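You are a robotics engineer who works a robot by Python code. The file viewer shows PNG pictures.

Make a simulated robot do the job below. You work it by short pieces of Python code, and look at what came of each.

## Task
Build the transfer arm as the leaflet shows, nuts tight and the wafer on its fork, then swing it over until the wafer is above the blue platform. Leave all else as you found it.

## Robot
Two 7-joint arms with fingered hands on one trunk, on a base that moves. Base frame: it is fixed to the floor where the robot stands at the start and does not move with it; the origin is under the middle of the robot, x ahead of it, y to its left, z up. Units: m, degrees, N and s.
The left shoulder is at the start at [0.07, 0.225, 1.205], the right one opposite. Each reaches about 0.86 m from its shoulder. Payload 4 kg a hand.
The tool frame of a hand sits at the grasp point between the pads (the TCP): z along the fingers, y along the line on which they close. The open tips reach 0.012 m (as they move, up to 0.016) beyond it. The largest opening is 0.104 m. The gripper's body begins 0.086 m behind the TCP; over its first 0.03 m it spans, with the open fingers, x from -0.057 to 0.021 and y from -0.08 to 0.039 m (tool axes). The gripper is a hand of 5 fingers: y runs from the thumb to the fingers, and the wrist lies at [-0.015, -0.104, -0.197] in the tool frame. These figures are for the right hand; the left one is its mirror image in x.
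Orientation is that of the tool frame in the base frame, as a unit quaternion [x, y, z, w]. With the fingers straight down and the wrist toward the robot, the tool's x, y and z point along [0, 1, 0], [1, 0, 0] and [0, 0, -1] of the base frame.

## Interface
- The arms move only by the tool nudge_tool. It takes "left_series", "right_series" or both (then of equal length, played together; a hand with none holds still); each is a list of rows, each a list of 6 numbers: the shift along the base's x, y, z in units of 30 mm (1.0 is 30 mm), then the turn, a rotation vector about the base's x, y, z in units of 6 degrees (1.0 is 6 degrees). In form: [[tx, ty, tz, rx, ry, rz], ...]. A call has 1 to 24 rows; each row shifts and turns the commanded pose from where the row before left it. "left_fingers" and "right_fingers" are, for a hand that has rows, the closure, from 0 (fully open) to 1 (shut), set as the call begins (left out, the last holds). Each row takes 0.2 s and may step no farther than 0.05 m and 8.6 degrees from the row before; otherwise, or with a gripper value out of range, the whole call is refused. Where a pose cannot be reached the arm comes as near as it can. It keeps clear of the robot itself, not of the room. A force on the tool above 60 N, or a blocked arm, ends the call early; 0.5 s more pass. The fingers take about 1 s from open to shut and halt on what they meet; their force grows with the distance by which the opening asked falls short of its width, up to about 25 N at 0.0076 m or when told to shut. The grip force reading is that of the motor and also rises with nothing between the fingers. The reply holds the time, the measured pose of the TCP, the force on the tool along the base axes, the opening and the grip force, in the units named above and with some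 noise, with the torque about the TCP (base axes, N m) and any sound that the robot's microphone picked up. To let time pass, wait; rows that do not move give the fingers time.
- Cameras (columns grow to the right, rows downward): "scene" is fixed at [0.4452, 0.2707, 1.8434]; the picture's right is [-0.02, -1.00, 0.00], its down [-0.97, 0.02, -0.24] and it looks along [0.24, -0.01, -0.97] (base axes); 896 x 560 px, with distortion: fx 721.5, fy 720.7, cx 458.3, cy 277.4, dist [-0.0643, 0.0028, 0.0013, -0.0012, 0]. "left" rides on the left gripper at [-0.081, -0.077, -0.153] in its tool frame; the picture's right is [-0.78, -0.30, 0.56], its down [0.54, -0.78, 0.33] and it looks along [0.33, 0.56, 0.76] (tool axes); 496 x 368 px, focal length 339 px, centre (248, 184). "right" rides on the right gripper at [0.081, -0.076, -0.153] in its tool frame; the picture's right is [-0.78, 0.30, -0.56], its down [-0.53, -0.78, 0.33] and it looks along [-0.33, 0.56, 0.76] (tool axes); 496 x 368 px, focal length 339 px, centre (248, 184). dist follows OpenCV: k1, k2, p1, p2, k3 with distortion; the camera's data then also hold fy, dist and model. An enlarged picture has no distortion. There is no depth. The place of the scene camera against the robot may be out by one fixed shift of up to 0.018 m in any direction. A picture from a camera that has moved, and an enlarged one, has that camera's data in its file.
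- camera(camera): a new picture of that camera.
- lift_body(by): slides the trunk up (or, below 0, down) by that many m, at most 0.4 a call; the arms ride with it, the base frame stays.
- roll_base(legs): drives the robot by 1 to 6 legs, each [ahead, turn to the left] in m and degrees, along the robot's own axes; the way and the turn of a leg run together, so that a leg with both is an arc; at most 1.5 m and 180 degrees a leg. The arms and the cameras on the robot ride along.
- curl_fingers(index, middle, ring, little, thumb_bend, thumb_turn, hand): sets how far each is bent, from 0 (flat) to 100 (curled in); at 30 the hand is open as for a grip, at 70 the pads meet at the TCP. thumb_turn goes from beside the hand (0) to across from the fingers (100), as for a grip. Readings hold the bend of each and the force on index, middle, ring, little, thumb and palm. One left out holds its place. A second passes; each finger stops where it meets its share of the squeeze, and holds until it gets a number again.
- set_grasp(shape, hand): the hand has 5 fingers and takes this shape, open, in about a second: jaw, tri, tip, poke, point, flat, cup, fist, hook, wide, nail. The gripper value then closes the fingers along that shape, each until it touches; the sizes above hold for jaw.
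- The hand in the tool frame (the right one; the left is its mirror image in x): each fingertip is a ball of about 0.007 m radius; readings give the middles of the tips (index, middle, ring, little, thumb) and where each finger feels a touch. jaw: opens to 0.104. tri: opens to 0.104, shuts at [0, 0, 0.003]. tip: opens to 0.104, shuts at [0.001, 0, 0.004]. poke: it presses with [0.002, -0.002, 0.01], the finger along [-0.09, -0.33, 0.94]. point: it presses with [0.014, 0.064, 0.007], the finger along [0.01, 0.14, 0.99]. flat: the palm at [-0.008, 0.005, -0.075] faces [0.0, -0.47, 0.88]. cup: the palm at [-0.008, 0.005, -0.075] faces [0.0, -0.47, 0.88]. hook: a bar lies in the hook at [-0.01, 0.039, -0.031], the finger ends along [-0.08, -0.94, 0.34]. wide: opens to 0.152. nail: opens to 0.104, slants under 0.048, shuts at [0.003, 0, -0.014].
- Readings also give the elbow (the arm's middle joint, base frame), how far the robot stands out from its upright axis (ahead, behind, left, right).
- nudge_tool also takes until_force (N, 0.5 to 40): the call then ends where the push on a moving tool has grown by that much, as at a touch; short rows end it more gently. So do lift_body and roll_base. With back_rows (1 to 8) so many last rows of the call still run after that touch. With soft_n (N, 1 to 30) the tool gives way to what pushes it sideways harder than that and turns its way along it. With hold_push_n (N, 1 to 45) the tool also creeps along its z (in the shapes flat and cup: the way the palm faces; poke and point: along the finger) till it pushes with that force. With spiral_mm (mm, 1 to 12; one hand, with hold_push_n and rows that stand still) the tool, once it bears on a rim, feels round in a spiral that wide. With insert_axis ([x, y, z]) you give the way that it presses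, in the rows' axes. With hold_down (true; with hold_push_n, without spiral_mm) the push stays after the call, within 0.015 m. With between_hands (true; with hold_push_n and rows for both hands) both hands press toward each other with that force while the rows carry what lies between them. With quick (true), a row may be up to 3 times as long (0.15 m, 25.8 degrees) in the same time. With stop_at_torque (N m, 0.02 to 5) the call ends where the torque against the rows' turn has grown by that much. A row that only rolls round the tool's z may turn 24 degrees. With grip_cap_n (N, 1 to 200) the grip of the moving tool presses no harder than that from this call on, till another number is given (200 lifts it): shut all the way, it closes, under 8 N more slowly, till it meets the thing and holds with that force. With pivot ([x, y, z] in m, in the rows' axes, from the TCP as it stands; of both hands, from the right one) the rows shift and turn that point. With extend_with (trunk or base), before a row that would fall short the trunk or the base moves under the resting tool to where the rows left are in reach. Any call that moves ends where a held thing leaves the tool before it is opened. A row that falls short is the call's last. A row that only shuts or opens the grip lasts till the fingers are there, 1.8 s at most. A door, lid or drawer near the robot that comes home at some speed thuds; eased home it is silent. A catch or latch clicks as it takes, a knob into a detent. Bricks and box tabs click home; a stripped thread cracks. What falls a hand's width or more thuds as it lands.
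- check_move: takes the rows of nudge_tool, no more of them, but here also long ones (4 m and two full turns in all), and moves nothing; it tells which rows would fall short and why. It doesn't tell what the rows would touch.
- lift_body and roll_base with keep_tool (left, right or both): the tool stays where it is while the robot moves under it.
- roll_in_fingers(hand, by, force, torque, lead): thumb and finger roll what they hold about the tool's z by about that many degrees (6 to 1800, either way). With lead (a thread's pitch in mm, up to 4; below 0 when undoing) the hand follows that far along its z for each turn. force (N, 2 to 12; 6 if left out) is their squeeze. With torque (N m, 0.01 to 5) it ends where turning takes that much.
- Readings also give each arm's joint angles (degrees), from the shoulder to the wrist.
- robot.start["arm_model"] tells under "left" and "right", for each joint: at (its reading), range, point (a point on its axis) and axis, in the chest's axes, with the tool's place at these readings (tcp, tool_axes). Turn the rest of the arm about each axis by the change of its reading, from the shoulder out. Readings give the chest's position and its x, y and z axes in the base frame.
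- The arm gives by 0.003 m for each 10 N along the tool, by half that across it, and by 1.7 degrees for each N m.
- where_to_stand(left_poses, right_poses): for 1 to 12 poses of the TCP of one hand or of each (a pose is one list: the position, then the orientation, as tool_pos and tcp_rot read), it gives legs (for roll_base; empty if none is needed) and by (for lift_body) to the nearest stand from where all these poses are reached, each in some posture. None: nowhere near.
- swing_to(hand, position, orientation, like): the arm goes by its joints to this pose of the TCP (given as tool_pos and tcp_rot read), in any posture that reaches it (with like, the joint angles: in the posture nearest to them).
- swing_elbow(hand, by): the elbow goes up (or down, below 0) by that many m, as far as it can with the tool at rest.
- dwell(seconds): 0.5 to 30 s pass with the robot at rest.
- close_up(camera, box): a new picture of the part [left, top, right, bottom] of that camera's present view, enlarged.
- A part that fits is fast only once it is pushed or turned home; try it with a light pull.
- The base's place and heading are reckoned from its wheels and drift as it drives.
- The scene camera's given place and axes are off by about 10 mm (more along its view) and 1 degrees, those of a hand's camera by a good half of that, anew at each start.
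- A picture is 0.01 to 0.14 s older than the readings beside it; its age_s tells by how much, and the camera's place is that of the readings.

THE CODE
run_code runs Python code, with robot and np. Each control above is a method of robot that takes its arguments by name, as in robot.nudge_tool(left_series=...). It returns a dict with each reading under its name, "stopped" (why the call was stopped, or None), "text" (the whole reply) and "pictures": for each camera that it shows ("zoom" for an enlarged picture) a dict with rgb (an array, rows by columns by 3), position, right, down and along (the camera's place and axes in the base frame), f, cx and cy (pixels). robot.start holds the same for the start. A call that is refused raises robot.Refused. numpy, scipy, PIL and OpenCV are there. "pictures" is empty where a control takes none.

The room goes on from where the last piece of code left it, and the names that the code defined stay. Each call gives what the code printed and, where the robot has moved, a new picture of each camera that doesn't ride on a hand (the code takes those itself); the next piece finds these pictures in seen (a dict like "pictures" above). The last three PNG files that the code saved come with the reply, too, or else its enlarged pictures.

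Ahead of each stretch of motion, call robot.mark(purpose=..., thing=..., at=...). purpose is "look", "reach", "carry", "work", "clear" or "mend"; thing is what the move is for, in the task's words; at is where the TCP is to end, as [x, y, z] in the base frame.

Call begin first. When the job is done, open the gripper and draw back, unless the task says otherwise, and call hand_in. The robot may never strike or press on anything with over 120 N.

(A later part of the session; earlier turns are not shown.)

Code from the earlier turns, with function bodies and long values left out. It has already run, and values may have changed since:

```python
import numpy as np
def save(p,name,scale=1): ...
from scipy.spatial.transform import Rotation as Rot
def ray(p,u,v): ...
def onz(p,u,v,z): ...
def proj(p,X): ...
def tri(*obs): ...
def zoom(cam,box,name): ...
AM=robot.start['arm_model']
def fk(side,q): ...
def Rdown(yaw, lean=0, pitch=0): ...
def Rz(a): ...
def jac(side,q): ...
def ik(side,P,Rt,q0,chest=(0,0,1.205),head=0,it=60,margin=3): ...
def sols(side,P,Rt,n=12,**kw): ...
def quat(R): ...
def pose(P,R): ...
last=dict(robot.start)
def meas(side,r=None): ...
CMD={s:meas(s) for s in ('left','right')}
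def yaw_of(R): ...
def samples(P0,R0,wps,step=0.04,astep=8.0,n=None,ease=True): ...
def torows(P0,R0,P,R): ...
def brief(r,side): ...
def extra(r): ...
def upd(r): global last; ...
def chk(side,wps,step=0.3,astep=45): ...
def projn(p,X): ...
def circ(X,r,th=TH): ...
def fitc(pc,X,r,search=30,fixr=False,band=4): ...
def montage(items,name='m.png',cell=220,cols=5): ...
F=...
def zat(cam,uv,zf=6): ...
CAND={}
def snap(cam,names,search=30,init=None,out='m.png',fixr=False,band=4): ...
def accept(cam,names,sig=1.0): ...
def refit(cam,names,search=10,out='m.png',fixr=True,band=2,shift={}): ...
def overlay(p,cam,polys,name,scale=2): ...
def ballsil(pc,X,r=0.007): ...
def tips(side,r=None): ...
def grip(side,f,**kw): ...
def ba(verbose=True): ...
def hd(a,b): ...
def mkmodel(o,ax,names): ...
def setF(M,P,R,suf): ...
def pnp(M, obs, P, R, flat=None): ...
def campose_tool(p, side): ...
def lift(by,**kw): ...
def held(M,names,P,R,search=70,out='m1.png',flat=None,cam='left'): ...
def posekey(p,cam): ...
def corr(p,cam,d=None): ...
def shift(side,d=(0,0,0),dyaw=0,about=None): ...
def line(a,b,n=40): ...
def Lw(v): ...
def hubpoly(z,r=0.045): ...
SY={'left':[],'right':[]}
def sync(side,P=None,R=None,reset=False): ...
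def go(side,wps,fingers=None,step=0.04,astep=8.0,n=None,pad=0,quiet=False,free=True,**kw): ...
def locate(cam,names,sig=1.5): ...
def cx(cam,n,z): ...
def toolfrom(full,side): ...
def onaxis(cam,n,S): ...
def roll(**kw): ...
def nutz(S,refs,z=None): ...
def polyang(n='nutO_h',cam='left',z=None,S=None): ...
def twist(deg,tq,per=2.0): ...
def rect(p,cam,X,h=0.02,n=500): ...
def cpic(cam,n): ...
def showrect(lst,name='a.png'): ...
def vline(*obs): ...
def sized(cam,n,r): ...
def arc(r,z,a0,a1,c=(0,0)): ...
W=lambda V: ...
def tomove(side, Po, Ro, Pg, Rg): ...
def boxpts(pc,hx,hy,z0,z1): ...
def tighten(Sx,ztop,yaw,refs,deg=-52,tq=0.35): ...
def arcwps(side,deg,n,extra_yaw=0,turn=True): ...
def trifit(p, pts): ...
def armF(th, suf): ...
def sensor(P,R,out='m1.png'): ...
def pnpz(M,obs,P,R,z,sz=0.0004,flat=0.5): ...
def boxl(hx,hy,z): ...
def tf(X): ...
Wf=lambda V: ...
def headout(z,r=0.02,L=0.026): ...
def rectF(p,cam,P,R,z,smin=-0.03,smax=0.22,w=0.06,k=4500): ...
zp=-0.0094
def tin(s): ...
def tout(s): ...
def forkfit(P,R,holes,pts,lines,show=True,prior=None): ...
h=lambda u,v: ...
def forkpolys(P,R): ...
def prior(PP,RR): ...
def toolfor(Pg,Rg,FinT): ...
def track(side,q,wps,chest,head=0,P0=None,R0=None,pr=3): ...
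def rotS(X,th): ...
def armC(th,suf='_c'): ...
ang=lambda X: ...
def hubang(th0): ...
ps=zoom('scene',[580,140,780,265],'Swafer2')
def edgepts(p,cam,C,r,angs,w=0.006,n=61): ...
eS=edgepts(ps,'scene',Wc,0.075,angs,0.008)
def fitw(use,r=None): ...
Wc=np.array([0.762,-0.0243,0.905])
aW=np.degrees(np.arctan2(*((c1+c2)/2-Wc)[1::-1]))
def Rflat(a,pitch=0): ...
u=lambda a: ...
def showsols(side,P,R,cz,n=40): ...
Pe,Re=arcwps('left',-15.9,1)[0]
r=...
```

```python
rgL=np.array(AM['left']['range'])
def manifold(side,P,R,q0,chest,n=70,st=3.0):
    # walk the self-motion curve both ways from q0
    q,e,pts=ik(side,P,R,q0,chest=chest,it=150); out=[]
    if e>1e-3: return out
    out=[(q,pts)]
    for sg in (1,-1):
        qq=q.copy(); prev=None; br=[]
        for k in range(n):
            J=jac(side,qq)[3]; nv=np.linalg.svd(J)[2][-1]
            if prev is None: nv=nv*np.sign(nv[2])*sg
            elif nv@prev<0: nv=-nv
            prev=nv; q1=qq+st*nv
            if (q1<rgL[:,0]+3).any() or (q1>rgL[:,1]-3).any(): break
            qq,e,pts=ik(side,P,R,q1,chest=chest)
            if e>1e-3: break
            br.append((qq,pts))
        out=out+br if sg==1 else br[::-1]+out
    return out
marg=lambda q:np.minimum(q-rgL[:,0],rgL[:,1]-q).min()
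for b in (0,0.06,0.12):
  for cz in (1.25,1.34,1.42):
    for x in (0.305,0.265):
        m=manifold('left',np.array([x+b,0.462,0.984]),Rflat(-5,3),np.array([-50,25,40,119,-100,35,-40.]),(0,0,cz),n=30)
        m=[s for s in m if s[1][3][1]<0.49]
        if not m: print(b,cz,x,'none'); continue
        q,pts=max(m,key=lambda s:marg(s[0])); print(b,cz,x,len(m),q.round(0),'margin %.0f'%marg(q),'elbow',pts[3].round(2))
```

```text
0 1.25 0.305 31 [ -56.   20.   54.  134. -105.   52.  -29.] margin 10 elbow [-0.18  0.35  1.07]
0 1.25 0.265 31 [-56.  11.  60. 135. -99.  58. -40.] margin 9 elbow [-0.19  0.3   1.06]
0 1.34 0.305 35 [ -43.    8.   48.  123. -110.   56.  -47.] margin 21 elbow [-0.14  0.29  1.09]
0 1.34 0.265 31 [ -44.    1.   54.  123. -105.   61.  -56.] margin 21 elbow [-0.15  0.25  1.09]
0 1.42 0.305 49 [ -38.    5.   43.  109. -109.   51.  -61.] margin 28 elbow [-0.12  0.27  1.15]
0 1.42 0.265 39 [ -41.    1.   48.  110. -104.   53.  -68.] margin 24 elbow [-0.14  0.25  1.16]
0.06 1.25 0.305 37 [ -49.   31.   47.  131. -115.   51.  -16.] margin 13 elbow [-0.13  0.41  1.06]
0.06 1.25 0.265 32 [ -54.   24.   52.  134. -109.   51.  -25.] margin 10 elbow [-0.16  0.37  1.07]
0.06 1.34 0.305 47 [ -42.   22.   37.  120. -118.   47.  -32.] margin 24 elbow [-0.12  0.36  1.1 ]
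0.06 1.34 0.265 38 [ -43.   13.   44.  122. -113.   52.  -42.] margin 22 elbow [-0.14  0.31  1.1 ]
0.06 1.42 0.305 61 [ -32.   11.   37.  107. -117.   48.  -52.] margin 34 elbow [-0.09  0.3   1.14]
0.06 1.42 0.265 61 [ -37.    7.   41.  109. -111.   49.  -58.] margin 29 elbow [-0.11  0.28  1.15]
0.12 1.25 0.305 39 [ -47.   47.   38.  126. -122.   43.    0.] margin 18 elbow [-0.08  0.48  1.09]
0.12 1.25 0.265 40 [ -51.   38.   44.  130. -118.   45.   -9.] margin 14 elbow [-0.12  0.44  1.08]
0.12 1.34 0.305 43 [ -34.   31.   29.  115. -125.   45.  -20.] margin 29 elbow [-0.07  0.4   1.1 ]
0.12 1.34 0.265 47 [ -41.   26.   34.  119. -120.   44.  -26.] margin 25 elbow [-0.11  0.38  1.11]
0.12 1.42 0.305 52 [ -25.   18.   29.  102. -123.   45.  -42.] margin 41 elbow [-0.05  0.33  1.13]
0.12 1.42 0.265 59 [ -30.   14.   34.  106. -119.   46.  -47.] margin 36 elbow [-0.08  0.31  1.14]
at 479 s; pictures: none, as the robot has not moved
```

```python
Ppk=Wc-0.068*u(aW); Rpk=Rflat(18,3)
m=manifold('left',Ppk,Rpk,np.array([67,-16,-100,40,-156,68,97.]),(0,0,1.25)); print('pick',len(m),m[0][0].round(0),m[-1][0].round(0))
qpk=max(m,key=lambda s:marg(s[0]))[0]; print(qpk.round(0),marg(qpk))
carry=[(Ppk+[-0.02,0.02,0.16],Rflat(16,3)),(np.array([0.56,0.15,1.065]),Rflat(12,3)),(np.array([0.44,0.32,1.06]),Rflat(5,3)),(np.array([0.33,0.44,1.04]),Rflat(-3,3)),(np.array([0.305,0.462,0.984]),Rflat(-5,3))]
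o=track('left',qpk,carry,(0,0,1.41),P0=Ppk+[0,0,0.16],R0=Rpk,pr=3)
for i in range(0,len(o),5):
    q=o[i][0]; p,R,_,_=fk('left',q); m=manifold('left',p+[0,0,1.41],R,q,(0,0,1.41),n=60)
    if m: print(i,'ends',m[0][0].round(0),m[0][1][3].round(2),m[-1][0].round(0),m[-1][1][3].round(2))
```

```text
pick 17 [  77.  -20. -128.   40. -129.   61.  107.] [  65.  -15.  -96.   40. -160.   69.   95.]
[  67.  -16. -100.   40. -156.   68.   97.] 7.3233886623752475
0 [ 0.692 -0.044  1.065] q [  67.  -12. -100.   46. -156.   70.   98.] e 0.0000 elbow [0.362 0.135 1.284] wrist [ 0.514 -0.115  1.18 ]
3 [0.655 0.    1.065] q [  68.    1. -102.   70. -159.   78.  104.] e 0.0000 elbow [0.375 0.211 1.283] wrist [ 0.474 -0.064  1.18 ]
6 [0.623 0.049 1.065] q [  69.   11. -104.   86. -161.   81.  108.] e 0.0000 elbow [0.373 0.271 1.287] wrist [ 0.441 -0.012  1.18 ]
9 [0.592 0.1   1.065] q [  74.   20. -112.   98. -161.   81.  114.] e 0.0000 elbow [0.371 0.319 1.313] wrist [0.409 0.041 1.18 ]
12 [0.561 0.149 1.065] q [  83.   25. -126.  109. -161.   79.  125.] e 0.0001 elbow [0.373 0.348 1.36 ] wrist [0.376 0.094 1.18 ]
15 [0.528 0.198 1.065] q [  94.   23. -144.  117. -161.   75.  139.] e 0.0071 elbow [0.378 0.345 1.417] wrist [0.346 0.142 1.184]
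18 [0.495 0.246 1.063] q [  95.   33. -144.  124. -161.   75.  133.] e 0.0291 elbow [0.353 0.395 1.42 ] wrist [0.329 0.177 1.2  ]
21 [0.461 0.293 1.061] q [  97.   47. -144.  130. -161.   71.  122.] e 0.0501 elbow [0.303 0.458 1.424] wrist [0.314 0.224 1.22 ]
24 [0.424 0.34  1.059] q [ -18.  -18.   31.  131. -158.   65.  -35.] e 0.0000 elbow [-0.01   0.133  1.103] wrist [0.234 0.312 1.173]
27 [0.381 0.388 1.054] q [ -24.  -10.   39.  130. -141.   65.  -39.] e 0.0000 elbow [-0.05   0.182  1.105] wrist [0.19  0.369 1.169]
30 [0.342 0.429 1.045] q [ -30.   -4.   47.  126. -126.   64.  -46.] e 0.0000 elbow [-0.083  0.219  1.117] wrist [0.15  0.42  1.159]
33 [0.315 0.454 1.015] q [ -33.   -1.   50.  118. -116.   62.  -56.] e 0.0000 elbow [-0.099  0.235  1.126] wrist [0.123 0.453 1.13 ]
35 [0.305 0.462 0.984] q [ -33.   -0.   50.  111. -113.   60.  -63.] e 0.0000 elbow [-0.098  0.237  1.126] wrist [0.113 0.464 1.099]
0 ends [  82.  -20. -135.   46. -123.   60.  112.] [0.37 0.1  1.35] [  65.  -12.  -96.   46. -160.   71.   97.] [0.36 0.14 1.28]
5 ends [  95.  -10. -144.   81. -131.   61.  135.] [0.39 0.16 1.42] [  68.    8. -103.   81. -160.   80.  106.] [0.37 0.25 1.28]
10 ends [  96.    6. -143.  102. -147.   69.  142.] [0.4  0.25 1.43] [  76.   22. -116.  102. -161.   81.  117.] [0.37 0.33 1.33]
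15 ends [  94.   23. -144.  117. -161.   75.  139.] [0.38 0.35 1.42] [  94.   23. -144.  117. -161.   75.  139.] [0.38 0.35 1.42]
20 ends [  96.   41. -144.  128. -161.   73.  127.] [0.33 0.43 1.42] [  96.   41. -144.  128. -161.   73.  127.] [0.33 0.43 1.42]
25 ends [ -34.   17.   15.  131. -161.   50.    4.] [-0.09  0.33  1.14] [ -16.  -19.   38.  131. -153.   68.  -42.] [-0.    0.13  1.1 ]
30 ends [ -63.   43.   23.  126. -156.   20.   24.] [-0.13  0.46  1.29] [  -4.  -20.   70.  126. -136.   88.  -67.] [0.05 0.13 1.09]
35 ends [ -63.   42.   20.  111. -102.    7.  -35.] [-0.14  0.45  1.28] [  32.  -11.  114.  111. -160.  111. -112.] [0.24 0.18 1.13]
at 479 s; pictures: none, as the robot has not moved
```

```python
def jl(qa,qb,cz,n=9):
    for t in np.linspace(0,1,n):
        q=qa+(qb-qa)*t; p,R,pts,_=fk('left',q); c=np.array([0,0,cz])
        print('%.2f'%t,'tcp',(p+c).round(3),'wafer',(p+c+0.068*R[:,2]).round(3),'point %.0f'%np.degrees(np.arctan2(R[1,2],R[0,2])),'tilt %.0f'%np.degrees(np.arccos(-R[2,1])),'el',(pts[3]+c).round(2),'wr',(pts[5]+c).round(2),'cam',(p+c+R@[-0.081,-0.077,-0.153]).round(2))
cz=1.42
qB0=ik('left',Ppk+[0,0,0.17],Rpk,qpk,chest=(0,0,cz))[0]; qA0=qB0+[0,0,0,0,180,-2*qB0[5],-180]
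m=manifold('left',np.array([0.305,0.45,1.04]),Rflat(-3,3),np.array([-38,5,43,109,-109,51,-61.]),(0,0,cz),n=40)
qB1=min(m,key=lambda s:abs(s[1][3][1]-0.32))[0]; print(qB0.round(0),qA0.round(0),qB1.round(0))
print('B->B'); jl(qB0,qB1,cz); print('A->B'); jl(qA0,qB1,cz)
for bx,by,hd_ in [(-0.25,0,0),(-0.3,0,0),(-0.25,-0.03,12),(-0.2,-0.04,20),(-0.28,-0.06,0)]:
    H=Rz(hd_); 
    for x in (0.305,0.255):
        Pl=H.T@(np.array([x,0.462,0.984])-[bx,by,0]); Rl=H.T@Rflat(-3,3)
        m=manifold('left',Pl,Rl,np.array([40,70,-80,90,0,-15,-100.]),(0,0,1.43),n=60)
        ys=[(H@s[1][3]+[bx,by,0])[1] for s in m]
        print((bx,by,hd_),x,len(m),'elbow y %.3f..%.3f'%(min(ys),max(ys)) if m else '',m[0][0].round(0) if m else '',m[-1][0].round(0) if m else '')
```

```text
[  67.  -16. -100.   40. -156.   68.   97.] [  67.  -16. -100.   40.   24.  -68.  -83.] [ -51.   15.   37.  122. -112.   39.  -41.]
B->B
0.00 tcp [ 0.699 -0.051  1.075] wafer [ 0.764 -0.03   1.071] point 18 tilt 3 el [0.36 0.12 1.29] wr [ 0.52 -0.12  1.19] cam [ 0.53 -0.02  1.16]
0.12 tcp [ 0.591 -0.116  0.959] wafer [ 0.65  -0.113  0.926] point 4 tilt 30 el [0.32 0.14 1.23] wr [ 0.47 -0.12  1.15] cam [ 0.48 -0.03  1.09]
0.25 tcp [ 0.509 -0.163  0.92 ] wafer [ 0.557 -0.179  0.875] point -18 tilt 50 el [0.27 0.16 1.17] wr [ 0.44 -0.1   1.12] cam [ 0.45 -0.03  1.04]
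0.38 tcp [ 0.476 -0.16   0.918] wafer [ 0.521 -0.19   0.876] point -33 tilt 62 el [0.21 0.19 1.12] wr [ 0.42 -0.04  1.1 ] cam [0.42 0.   0.99]
0.50 tcp [ 0.475 -0.094  0.914] wafer [ 0.526 -0.125  0.881] point -32 tilt 66 el [0.13 0.21 1.1 ] wr [0.4  0.05 1.06] cam [0.4  0.08 0.95]
0.62 tcp [0.467 0.032 0.902] wafer [0.527 0.009 0.879] point -21 tilt 61 el [0.05 0.24 1.09] wr [0.35 0.17 1.03] cam [0.36 0.19 0.93]
0.75 tcp [0.429 0.189 0.906] wafer [0.494 0.18  0.889] point -8 tilt 48 el [-0.03  0.27  1.11] wr [0.27 0.28 1.03] cam [0.3  0.32 0.94]
0.88 tcp [0.365 0.341 0.95 ] wafer [0.433 0.339 0.941] point -1 tilt 27 el [-0.11  0.3   1.15] wr [0.18 0.38 1.07] cam [0.22 0.45 1.  ]
1.00 tcp [0.305 0.45  1.04 ] wafer [0.373 0.446 1.036] point -3 tilt 3 el [-0.17  0.32  1.21] wr [0.11 0.45 1.15] cam [0.16 0.54 1.12]
A->B
0.00 tcp [ 0.699 -0.051  1.075] wafer [ 0.764 -0.03   1.072] point 18 tilt 3 el [0.36 0.12 1.29] wr [ 0.52 -0.12  1.19] cam [ 0.53 -0.02  1.16]
0.12 tcp [ 0.648 -0.126  1.011] wafer [ 0.714 -0.118  0.999] point 7 tilt 24 el [0.32 0.14 1.23] wr [ 0.47 -0.12  1.15] cam [ 0.49 -0.04  1.08]
0.25 tcp [ 0.624 -0.148  1.004] wafer [ 0.691 -0.144  0.992] point 3 tilt 45 el [0.27 0.16 1.17] wr [ 0.44 -0.1   1.12] cam [ 0.47 -0.04  1.03]
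0.38 tcp [ 0.623 -0.095  1.013] wafer [ 0.69  -0.087  1.007] point 7 tilt 60 el [0.21 0.19 1.12] wr [ 0.42 -0.04  1.1 ] cam [ 0.46 -0.01  1.  ]
0.50 tcp [0.612 0.018 1.014] wafer [0.678 0.035 1.017] point 14 tilt 66 el [0.13 0.21 1.1 ] wr [0.4  0.05 1.06] cam [0.44 0.08 0.96]
0.62 tcp [0.567 0.152 1.01 ] wafer [0.63  0.174 1.023] point 19 tilt 62 el [0.05 0.24 1.09] wr [0.35 0.17 1.03] cam [0.4  0.21 0.95]
0.75 tcp [0.491 0.272 1.012] wafer [0.553 0.289 1.032] point 15 tilt 49 el [-0.03  0.27  1.11] wr [0.27 0.28 1.03] cam [0.32 0.34 0.96]
0.88 tcp [0.4   0.367 1.02 ] wafer [0.466 0.372 1.036] point 5 tilt 27 el [-0.11  0.3   1.15] wr [0.18 0.38 1.07] cam [0.23 0.46 1.02]
1.00 tcp [0.305 0.45  1.04 ] wafer [0.373 0.446 1.036] point -3 tilt 3 el [-0.17  0.32  1.21] wr [0.11 0.45 1.15] cam [0.16 0.54 1.12]
(-0.25, 0, 0) 0.305 79 elbow y 0.480..0.525 [  77.   61. -143.   85.  -47.  -28.  -24.] [  -3.   52.  -18.   85.   40.  -20. -167.]
(-0.25, 0, 0) 0.255 86 elbow y 0.477..0.536 [  76.   67. -143.   92.  -49.  -32.  -28.] [ -17.   50.   -7.   92.   39.  -20. -169.]
(-0.3, 0, 0) 0.305 76 elbow y 0.477..0.508 [  77.   54. -142.   76.  -49.  -24.  -18.] [  12.   52.  -31.   76.   45.  -18. -167.]
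(-0.3, 0, 0) 0.255 79 elbow y 0.480..0.525 [  77.   61. -143.   85.  -47.  -28.  -24.] [  -3.   52.  -18.   85.   40.  -20. -167.]
(-0.25, -0.03, 12) 0.305 75 elbow y 0.469..0.490 [  79.   44. -144.   73.  -56.  -22.  -12.] [  30.   51.  -57.   73.   51.  -14. -168.]
(-0.25, -0.03, 12) 0.255 75 elbow y 0.472..0.506 [  79.   51. -144.   82.  -54.  -25.  -21.] [  15.   54.  -43.   82.   46.  -16. -169.]
(-0.2, -0.04, 20) 0.305 73 elbow y 0.467..0.487 [  79.   41. -142.   75.  -58.  -21.  -15.] [  36.   49.  -67.   75.   52.  -13. -169.]
(-0.2, -0.04, 20) 0.255 72 elbow y 0.470..0.502 [  79.   48. -142.   84.  -56.  -24.  -23.] [  24.   54.  -56.   84.   47.  -14. -168.]
(-0.28, -0.06, 0) 0.305 95 elbow y 0.439..0.458 [  76.   58. -144.   70.  -71.  -23.    3.] [  26.   64.  -61.   70.   64.   -3. -168.]
(-0.28, -0.06, 0) 0.255 94 elbow y 0.459..0.473 [  76.   66. -143.   79.  -68.  -26.   -7.] [   2.   65.  -35.   79.   55.   -6. -167.]
at 479 s; pictures: none, as the robot has not moved
```

```python
def go2(wl,wr,n,**kw):
    a={}; ends={}
    for side,w in (('left',wl),('right',wr)):
        P0,R0=CMD[side]; P,R=samples(P0,R0,w,0.04,8,n); a[side+'_series']=torows(P0,R0,P,R); ends[side]=(P[-1],R[-1])
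    r=upd(robot.nudge_tool(**a,**kw))
    for side in ends:
        CMD[side]=meas(side) if r['stopped'] or np.linalg.norm(meas(side)[0]-ends[side][0])>0.006 else ends[side]; SY[side]=[]; brief(r,side)
    extra(r); return r
CMD['right']=meas('right'); Pr,Rr=CMD['right']
wr=[(np.array([0.47,-0.22,1.27]),Rdown(15))]
chk('right',wr)
robot.mark(purpose='clear',thing='nut',at=[0.505,0.44,1.06])
r=upd(robot.nudge_tool(left_series=[[0.]*6]*2,left_fingers=0.6)); brief(r,'left')
P,R=CMD['left']
r=go2([(P+[0,0,0.028],R),(P+[0.002,-0.02,0.055],R)],wr,8)
print(r['stands out'],r['right_elbow'])
full=snap('left',['nut2_c','nut1','bolt1','bolt2'],search=14,out='m1.png',band=3); save(full,'b.png',2)
```

```text
1 rows: every row is in reach
right fingertips at the last pose, as now bent (base frame): [[0.524, -0.2, 1.268], [0.529, -0.217, 1.267], [0.534, -0.233, 1.271], [0.536, -0.248, 1.29], [0.412, -0.236, 1.269]]
t=481.5 stop=None left P=[0.5054 0.4577 1.0087] yaw=21.8 tilt=0.3 F=[-0.7, 0.2, 0.2] M=[-0.02, -0.01, -0.02] gap=0.0394 gf=0.2 ff=[0.1, 0.3, 0.0, 0.1, 0.0, 0.0]
   q=[5.5, 41.5, 8.5, 106.8, 28.0, -80.3, 24.9] elbow=[0.1128, 0.4472, 1.0974] chest=[0.0004, 0.0007, 1.3374]
t=483.7 stop=None left P=[0.5073 0.4381 1.0653] yaw=21.8 tilt=0.3 F=[-0.9, 0.3, -0.9] M=[-0.02, 0.04, -0.02] gap=0.0394 gf=0.0 ff=[0.1, 0.0, 0.0, 0.0, 0.0, 0.1]
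   q=[11.9, 43.0, 7.4, 112.1, 29.6, -90.5, 27.5] elbow=[0.1379, 0.4525, 1.1086] chest=[-0.0, 0.0001, 1.3378]
t=483.7 stop=None right P=[ 0.4682 -0.2207  1.2697] yaw=15.1 tilt=0.1 F=[0.6, -0.2, 0.5] M=[-0.03, 0.02, -0.05] gap=0.1036 gf=0.0 ff=[0.0, 0.0, 0.0, 0.0, 0.1, 0.0]
   q=[86.4, 63.0, -58.4, 125.3, -101.7, 88.1, -135.5] elbow=[0.2343, -0.5121, 1.3411] chest=[-0.0, 0.0001, 1.3378]
[0.566, 0.27, 0.525, 0.585] [0.2343, -0.5121, 1.3411]
at 484 s; pictures: scene, m1.png, b.png
```

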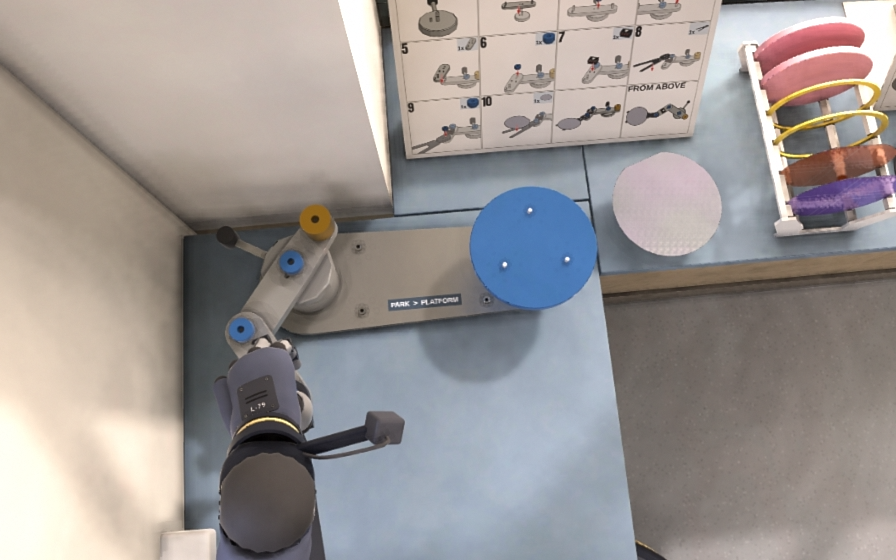

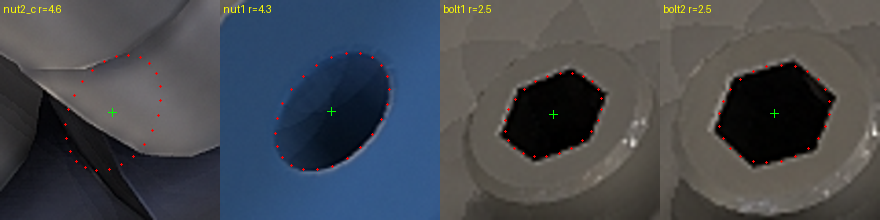

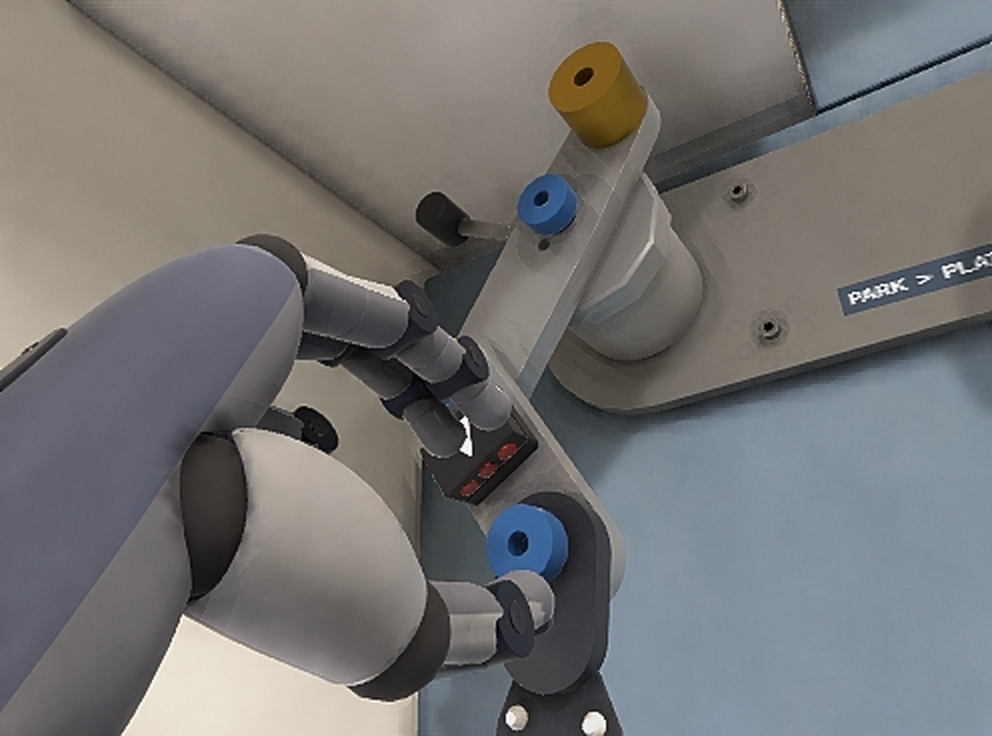

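```python
aT_=np.array([-0.015,0.104,0.197]); aT_/=np.linalg.norm(aT_)
def rollpath(R0,R1,sign):
    a0,a1=R0@aT_,R1@aT_; ax=np.cross(a0,a1); an=np.arcsin(np.linalg.norm(ax)); ax/=np.linalg.norm(ax)
    Rm=Rot.from_rotvec(ax*an).as_matrix(); rv=Rot.from_matrix(Rm.T@R1@R0.T).as_rotvec(); ph=rv@a0
    if ph*sign<0: ph+=sign*2*np.pi
    print('roll',np.degrees(ph),'swing',np.degrees(an))
    return lambda t,s=None: Rot.from_rotvec(ax*an*(t if s is None else s)).as_matrix()@Rot.from_rotvec(a0*ph*t).as_matrix()@R0
from scipy.interpolate import CubicSpline
P,R=CMD['left']; Rpk=Rflat(18,3)
f=rollpath(R,Rpk,+1)
Ppre=np.array([0.615,-0.045,0.995])
cs=CubicSpline([0,0.3,0.6,0.85,1],[P,[0.53,0.31,1.085],[0.565,0.15,1.075],[0.6,0.015,1.035],Ppre])
ts=np.linspace(0,1,25)[1:]
path=[(cs(t),f(t)) for t in ts]
q=np.array(last['left_joint angles'])
for i,(Pp,Rp) in enumerate(path):
    q,e,pts=ik('left',Pp,Rp,q,chest=(0,0,1.338))
    if i%3==2: print(i,Pp.round(3),q.round(0),'%.4f'%e,'el',pts[3].round(2),'wr',pts[5].round(2),'cam',(Pp+Rp@[-0.081,-0.077,-0.153]).round(2))
rows=torows(P,R,[p for p,_ in path],[r_ for _,r_ in path]); print(np.abs(np.linalg.norm(np.array(rows)[:,3:],axis=1)).max()*6,np.linalg.norm(np.array(rows)[:,:3],axis=1).max()*0.03)
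print(robot.check_move(left_series=rows)['text'][-700:])
```

```text
roll 182.93630968192932 swing 31.98100807605713
2 [0.515 0.389 1.076] [ 15.  46.  -3. 118.  28. -88.  17.] 0.0000 el [0.15 0.46 1.12] wr [0.4  0.36 1.27] cam [0.44 0.27 1.2 ]
5 [0.525 0.334 1.083] [ 22.  46. -17. 122.  24. -87.   5.] 0.0000 el [0.17 0.46 1.13] wr [0.4  0.3  1.27] cam [0.41 0.22 1.18]
8 [0.538 0.272 1.086] [ 31.  42. -32. 123.  18. -89.  -8.] 0.0000 el [0.21 0.44 1.13] wr [0.4  0.23 1.26] cam [0.39 0.18 1.16]
11 [0.552 0.206 1.083] [ 39.  35. -47. 120.  13. -92. -22.] 0.0000 el [0.26 0.4  1.13] wr [0.41 0.15 1.24] cam [0.38 0.14 1.14]
14 [0.568 0.136 1.072] [ 47.  26. -61. 112.   9. -93. -36.] 0.0000 el [0.3  0.35 1.14] wr [0.41 0.08 1.22] cam [0.39 0.1  1.12]
17 [0.586 0.066 1.055] [ 53.  16. -72. 100.   8. -93. -50.] 0.0000 el [0.33 0.3  1.15] wr [0.42 0.   1.19] cam [0.4  0.06 1.11]
20 [0.603 0.003 1.029] [ 57.   5. -83.  85.   9. -91. -64.] 0.0000 el [0.35 0.23 1.16] wr [ 0.43 -0.06  1.16] cam [0.43 0.02 1.09]
23 [ 0.615 -0.045  0.995] [ 59.  -6. -92.  68.  11. -87. -80.] 0.0000 el [0.35 0.17 1.17] wr [ 0.44 -0.12  1.11] cam [ 0.45 -0.01  1.08]
7.737778149084489 0.024816761249927242
every row is in reach
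left fingertips at the last pose, as now bent (base frame): [[0.616, -0.036, 0.969], [0.621, -0.052, 0.968], [0.572, -0.085, 1.006], [0.569, -0.098, 1.007], [0.62, -0.043, 1.025]]
at 484 s; pictures: scene
```

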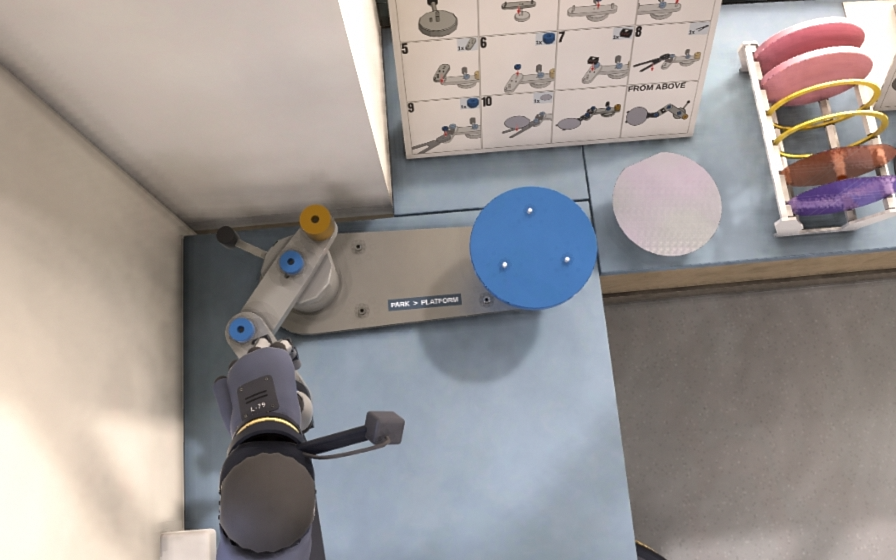

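```python
robot.mark(purpose='reach',thing='wafer',at=[0.699,-0.051,0.905])
r=upd(robot.nudge_tool(left_series=rows,left_fingers=0.74)); brief(r,'left'); extra(r); print(r['left_fingertips'],r['stands out'])
CMD['left']=(Ppre.copy(),Rpk); SY['left']=[]; print(meas('left')[0],np.degrees(Rot.from_matrix(meas('left')[1]@Rpk.T).as_rotvec()))
full=robot.camera(camera='left')['pictures']['left']; overlay(full,'left',[circ(Wc,0.075)],'b.png',2)
```

```text
t=489.0 stop=None left P=[ 0.6144 -0.0462  0.9963] yaw=-163.5 tilt=86.9 F=[-0.7, 0.1, -0.2] M=[0.0, 0.0, -0.04] gap=0.025 gf=0.1 ff=[0.0, 0.0, 0.1, 0.1, 0.1, 0.0]
   q=[58.9, -5.2, -90.7, 68.9, 10.3, -87.8, -80.5] elbow=[0.3523, 0.1737, 1.1689] chest=[-0.0003, 0.0005, 1.3365]
[[-0.0085, 0.0199, 0.0037], [0.0097, 0.0208, 0.0044], [0.0257, -0.0073, -0.055], [0.0363, -0.008, -0.0615], [0.0, -0.0214, 0.0029]] [0.632, 0.27, 0.308, 0.587]
[ 0.6144 -0.0462  0.9963] [0.0562 0.0833 0.0087]
at 489 s; pictures: scene, b.png
```

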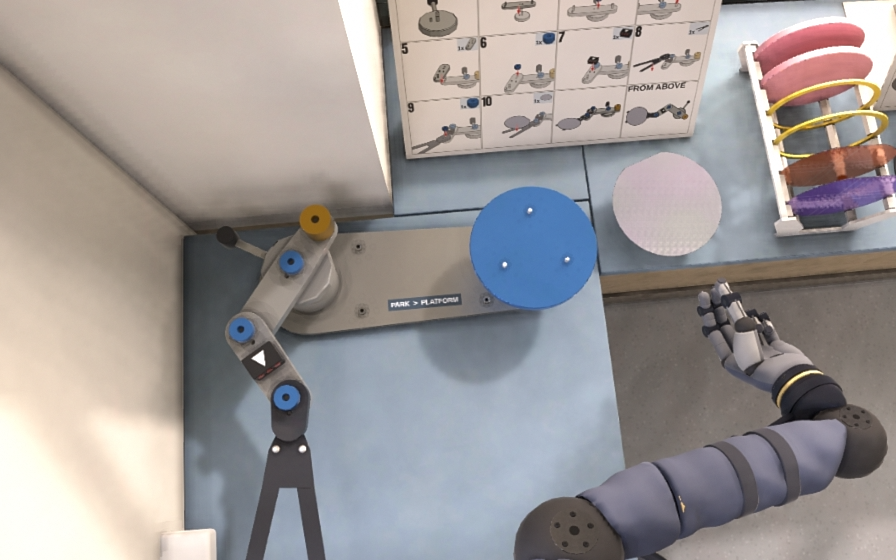

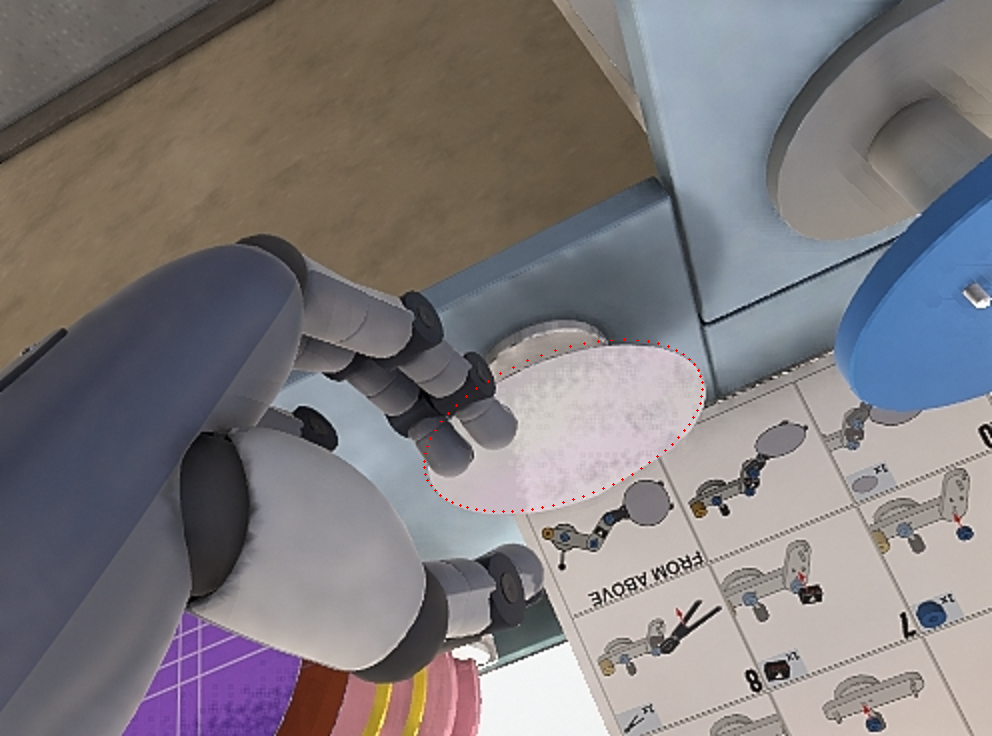

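```python
full=snap('left',['pl1','pl2','pl3'],search=14,out='m1.png',band=3)
pw=zoom('left',[200,140,370,270],'Lw1'); save(pw,'a.png',2)
pf=zoom('scene',[200,420,380,560],'Sforkpark')
print(F['pl1'],F['pl2'],F['pl3'])
```

```text
[array([0.7339, 0.1703, 0.9678]), 0.0026] [array([0.6642, 0.2047, 0.9678]), 0.0026] [array([0.6693, 0.1272, 0.9678]), 0.0026]
at 489 s; pictures: Lw1.png, a.png, Sforkpark.png
```

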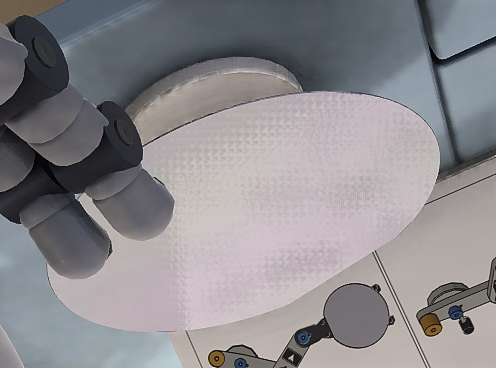

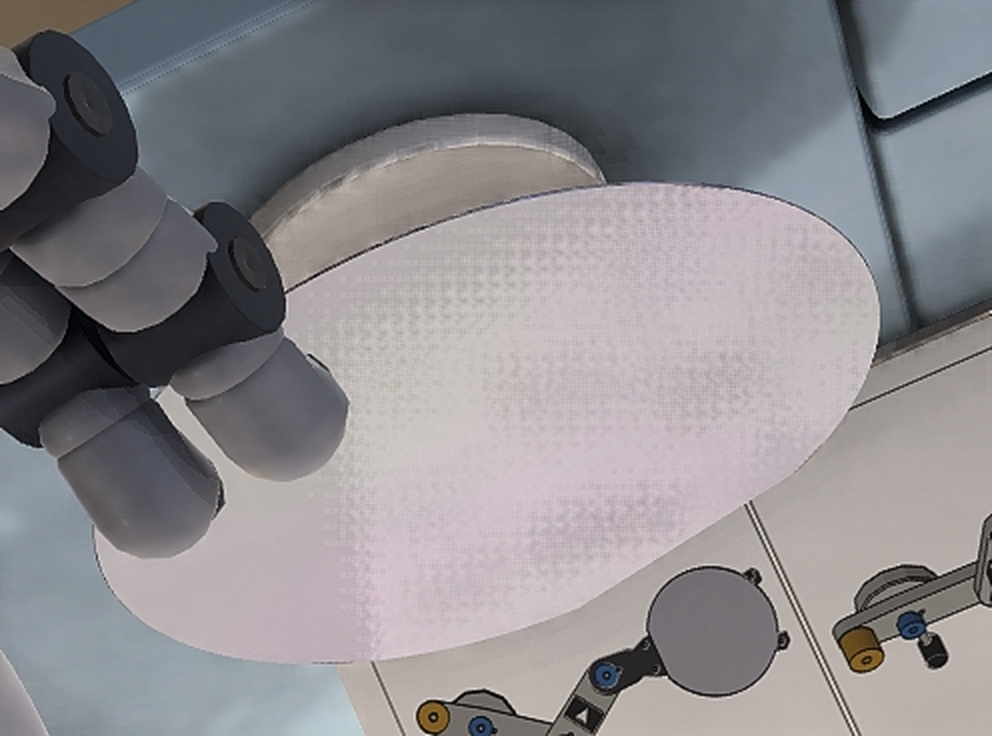

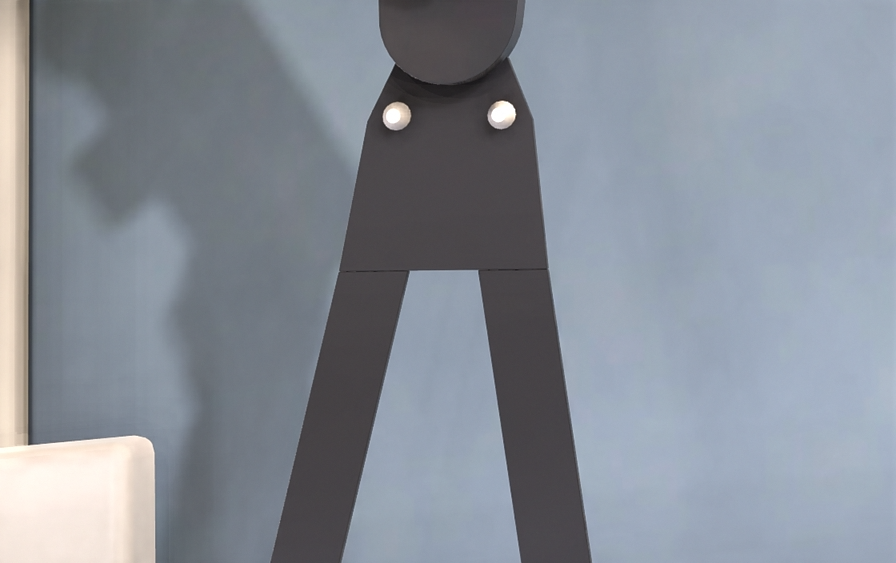

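```python
eL2=np.array([h(*q) for q in [(300,286),(400,237),(500,205),(600,186),(680,183),(760,194),(830,225),(870,273),(880,320),(870,370),(840,425),(94,535),(105,585),(150,630),(220,655),(310,663),(400,655),(490,637),(560,614)]])
print(CAND.get(('left','pl3'),{}).get('X'))
x=fitw([(ps,'scene',eS,0.0003),(pw,'left',eL2,0.0006)]); Wc=x[:3].copy(); rW=x[3]
fitw([(pw,'left',eL2,0.0006)],0.0745)
overlay(pw,'left',[circ(Wc,rW),circ(np.r_[Wc[:2],0.8565],0.04),circ(np.r_[Wc[:2],0.8645],0.04)],'a.png',2)
th=hubang(-34.3); St=F['Sstud_c'][0]; print(St)
zf=0.9927+zp; pc=corr(pf,'scene')
Q={k:onz(pc,*uv,zf) for k,uv in dict(b1=(397,116),b2=(502,115),c1=(409,270),c2=(479,269.5),o1=(340,271.5),o2=(548,269)).items()}
mid=(Q['c1']+Q['c2']+Q['o1']+Q['o2'])/4; aP=np.degrees(np.arctan2(*(mid-St)[1::-1]))%360; print('fork dir',aP)
FP=np.r_[St[:2],0.9927]; RP=Rz(aP)
for k,v in Q.items(): print(k,v,RP.T@(v-FP))
for uv in [(271,562),(342,562),(521,562),(591,562)]: print(RP.T@(onz(pc,*uv,zf)-FP))
```

```text
[0.6732 0.1293 0.9678]
[ 0.7608 -0.0234  0.9089  0.0744] 1.13
[ 0.7624 -0.0232  0.9081  0.075 ] 0.41
hub -34.64603886695653 from park 0.05396113304347239 [np.float64(-34.653313237639395), np.float64(-34.63379439883579)]
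[0.505  0.4592 1.003 ]
fork dir 179.40241732415737
b1 [0.4481 0.4754 0.9833] [ 0.0571 -0.0155 -0.0094]
b2 [0.4476 0.4449 0.9833] [ 0.0572  0.015  -0.0094]
c1 [0.405  0.4703 0.9833] [ 0.1002 -0.01   -0.0094]
c2 [0.4046 0.4503 0.9833] [ 0.1003  0.01   -0.0094]
o1 [0.4051 0.4901 0.9833] [ 0.1003 -0.0298 -0.0094]
o2 [0.4043 0.4305 0.9833] [ 0.1004  0.0298 -0.0094]
[ 0.1782 -0.045  -0.0094]
[ 0.1785 -0.0252 -0.0094]
[ 0.1792  0.025  -0.0094]
[ 0.1795  0.0446 -0.0094]
at 489 s; pictures: a.png, m2.png
```

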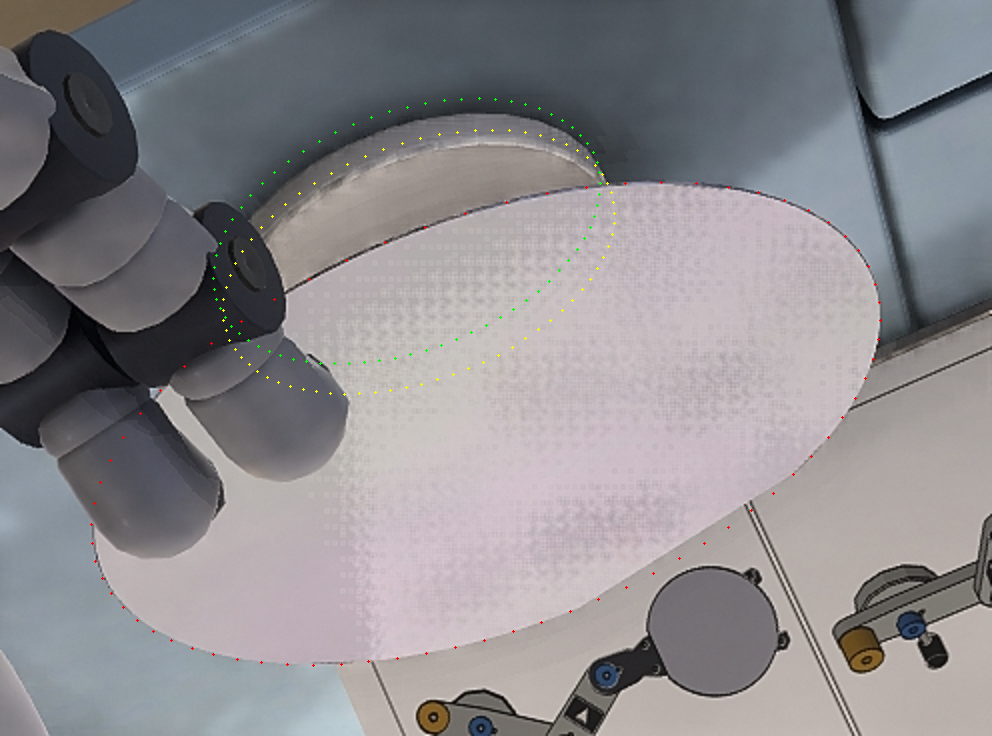

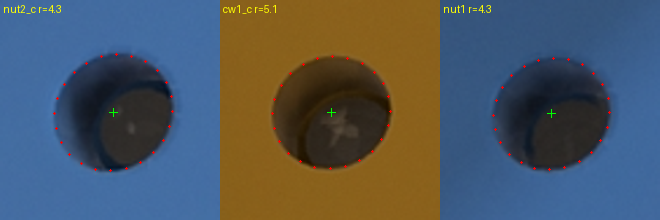

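```python
r=upd(robot.lift_body(by=-0.0875)); brief(r,'left'); extra(r)
CMD['left']=(CMD['left'][0]+[0,0,-0.0875],CMD['left'][1]); SY['left']=[]; sync('left'); CMD['right']=meas('right')
full=robot.camera(camera='left')['pictures']['left']; overlay(full,'left',[circ(Wc,rW)],'b.png',2)
uv=proj(corr(full,'left'),Wc); pw2=zoom('left',[int(uv[0]-100),int(uv[1]-90),int(uv[0]+100),int(uv[1]+60)],'Lw2'); overlay(pw2,'left',[circ(Wc,rW)],'a.png',2)
Ppk=Wc-0.0665*u(aW)+[0,0,-0.0005]; print(Ppk)
chk('left',[(Ppk-0.04*u(10),Rpk),(Ppk,Rpk)])
```

```text
t=490.6 stop=None left P=[ 0.6154 -0.0439  0.9093] yaw=-163.6 tilt=86.9 F=[0.2, 0.6, -0.3] M=[0.02, 0.03, -0.01] gap=0.025 gf=0.1 ff=[0.0, 0.0, 0.1, 0.0, 0.0, 0.1]
   q=[59.1, -5.3, -91.1, 68.6, 10.6, -87.6, -80.3] elbow=[0.3488, 0.1761, 1.0811] chest=[0.0006, -0.0002, 1.251]
[ 0.6995 -0.0491  0.9084]
2 rows: every row is in reach
left fingertips at the last pose, as now bent (base frame): [[0.699, -0.041, 0.888], [0.705, -0.057, 0.887], [0.655, -0.09, 0.918], [0.652, -0.103, 0.919], [0.703, -0.048, 0.929]]
at 491 s; pictures: scene, b.png, Lw2.png, a.png
```

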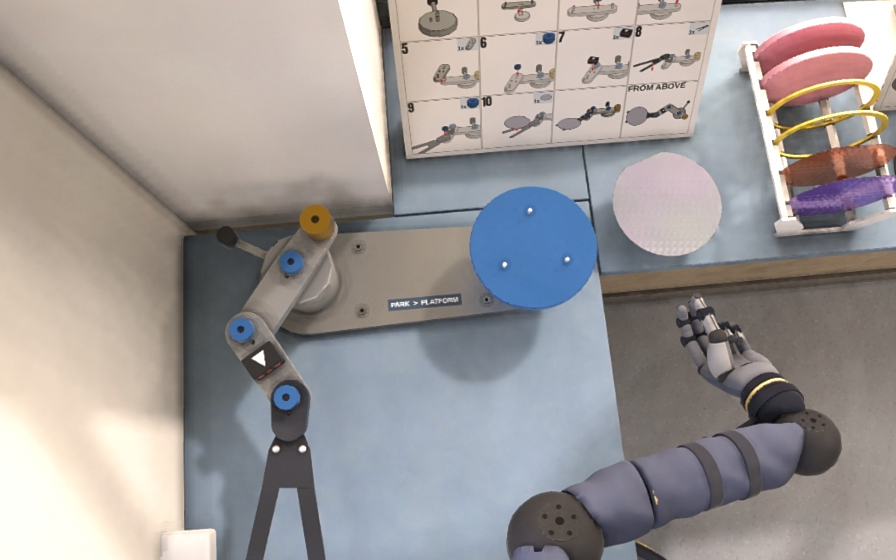

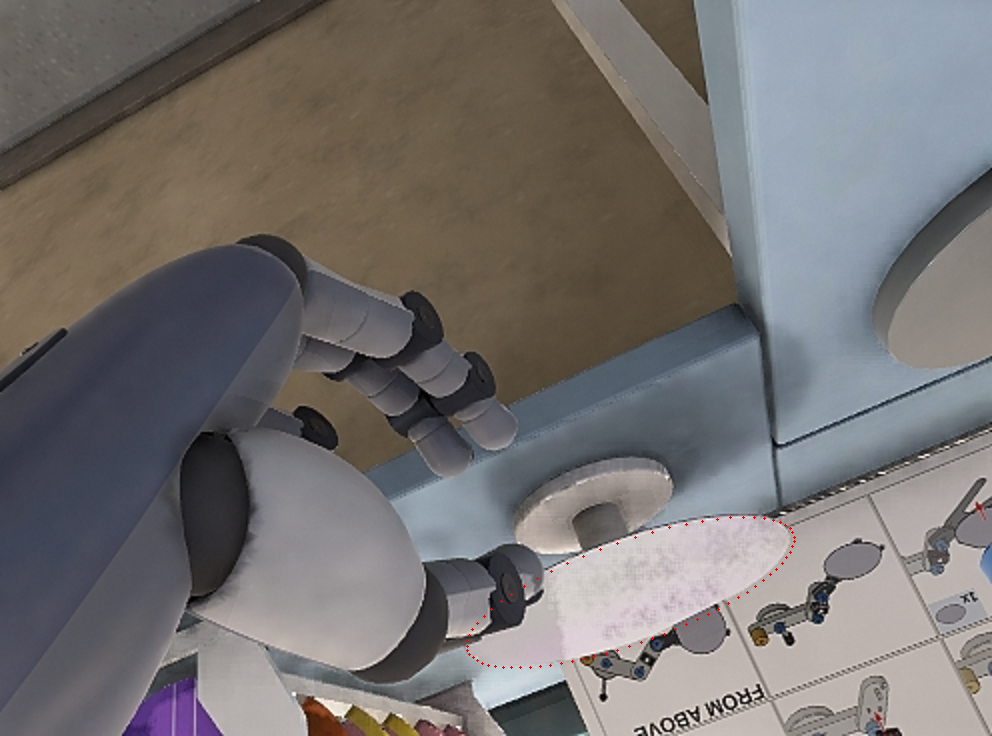

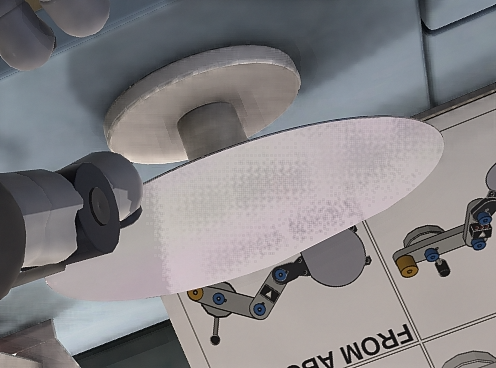

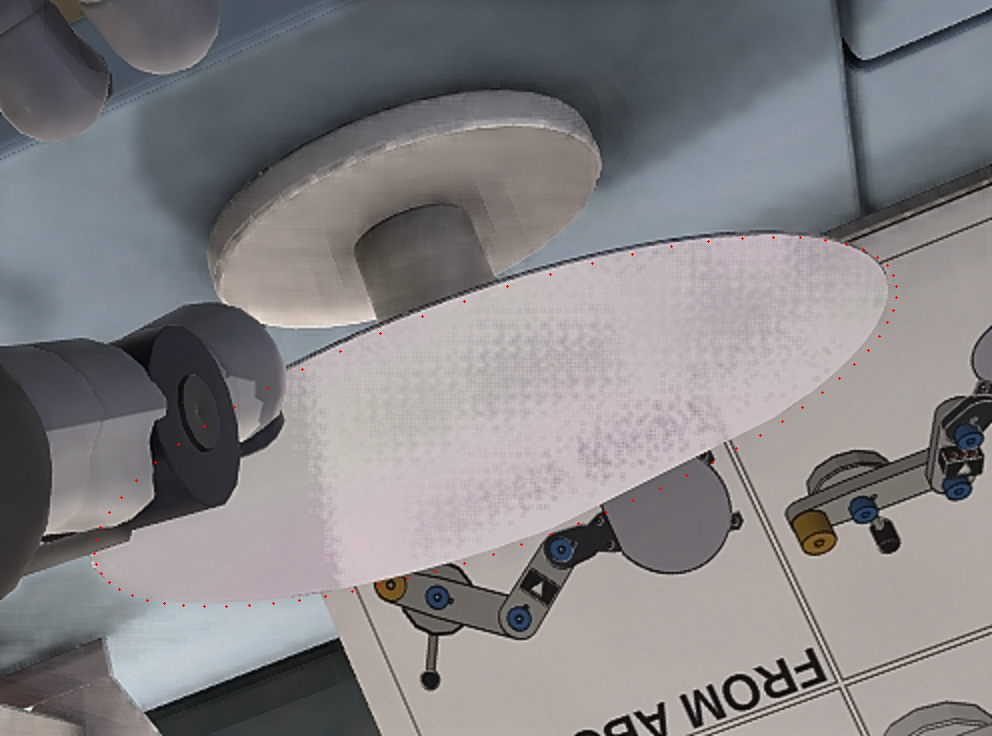

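```python
Ppk[2]=0.908
r=go('left',[(Ppk-0.03*u(10),Rpk)],step=0.015,pad=1)
full=robot.camera(camera='left')['pictures']['left']
uv=proj(corr(full,'left'),Wc); pw3=zoom('left',[int(uv[0]-120),int(uv[1]-110),int(uv[0]+120),min(368,int(uv[1]+70))],'Lw3')
Pt,Rt=toolfrom(full,'left'); print(Pt)
overlay(pw3,'left',[circ(Wc,rW),Pt+np.array(r['left_fingertips'])[[0,1,4]]@Rt.T],'a.png',2)
```

```text
t=492.0 stop=None left P=[ 0.6705 -0.0559  0.9079] yaw=-163.5 tilt=86.9 F=[0.0, 0.3, -0.2] M=[0.02, 0.03, -0.01] gap=0.025 gf=0.1 ff=[0.0, 0.0, 0.1, 0.1, 0.0, 0.1]
   q=[61.1, -12.2, -89.2, 49.8, 12.2, -76.7, -84.9] elbow=[0.3512, 0.1348, 1.0957] chest=[0.0009, -0.0006, 1.2511]
[ 0.6714 -0.0565  0.9077]
at 492 s; pictures: scene, Lw3.png, a.png
```

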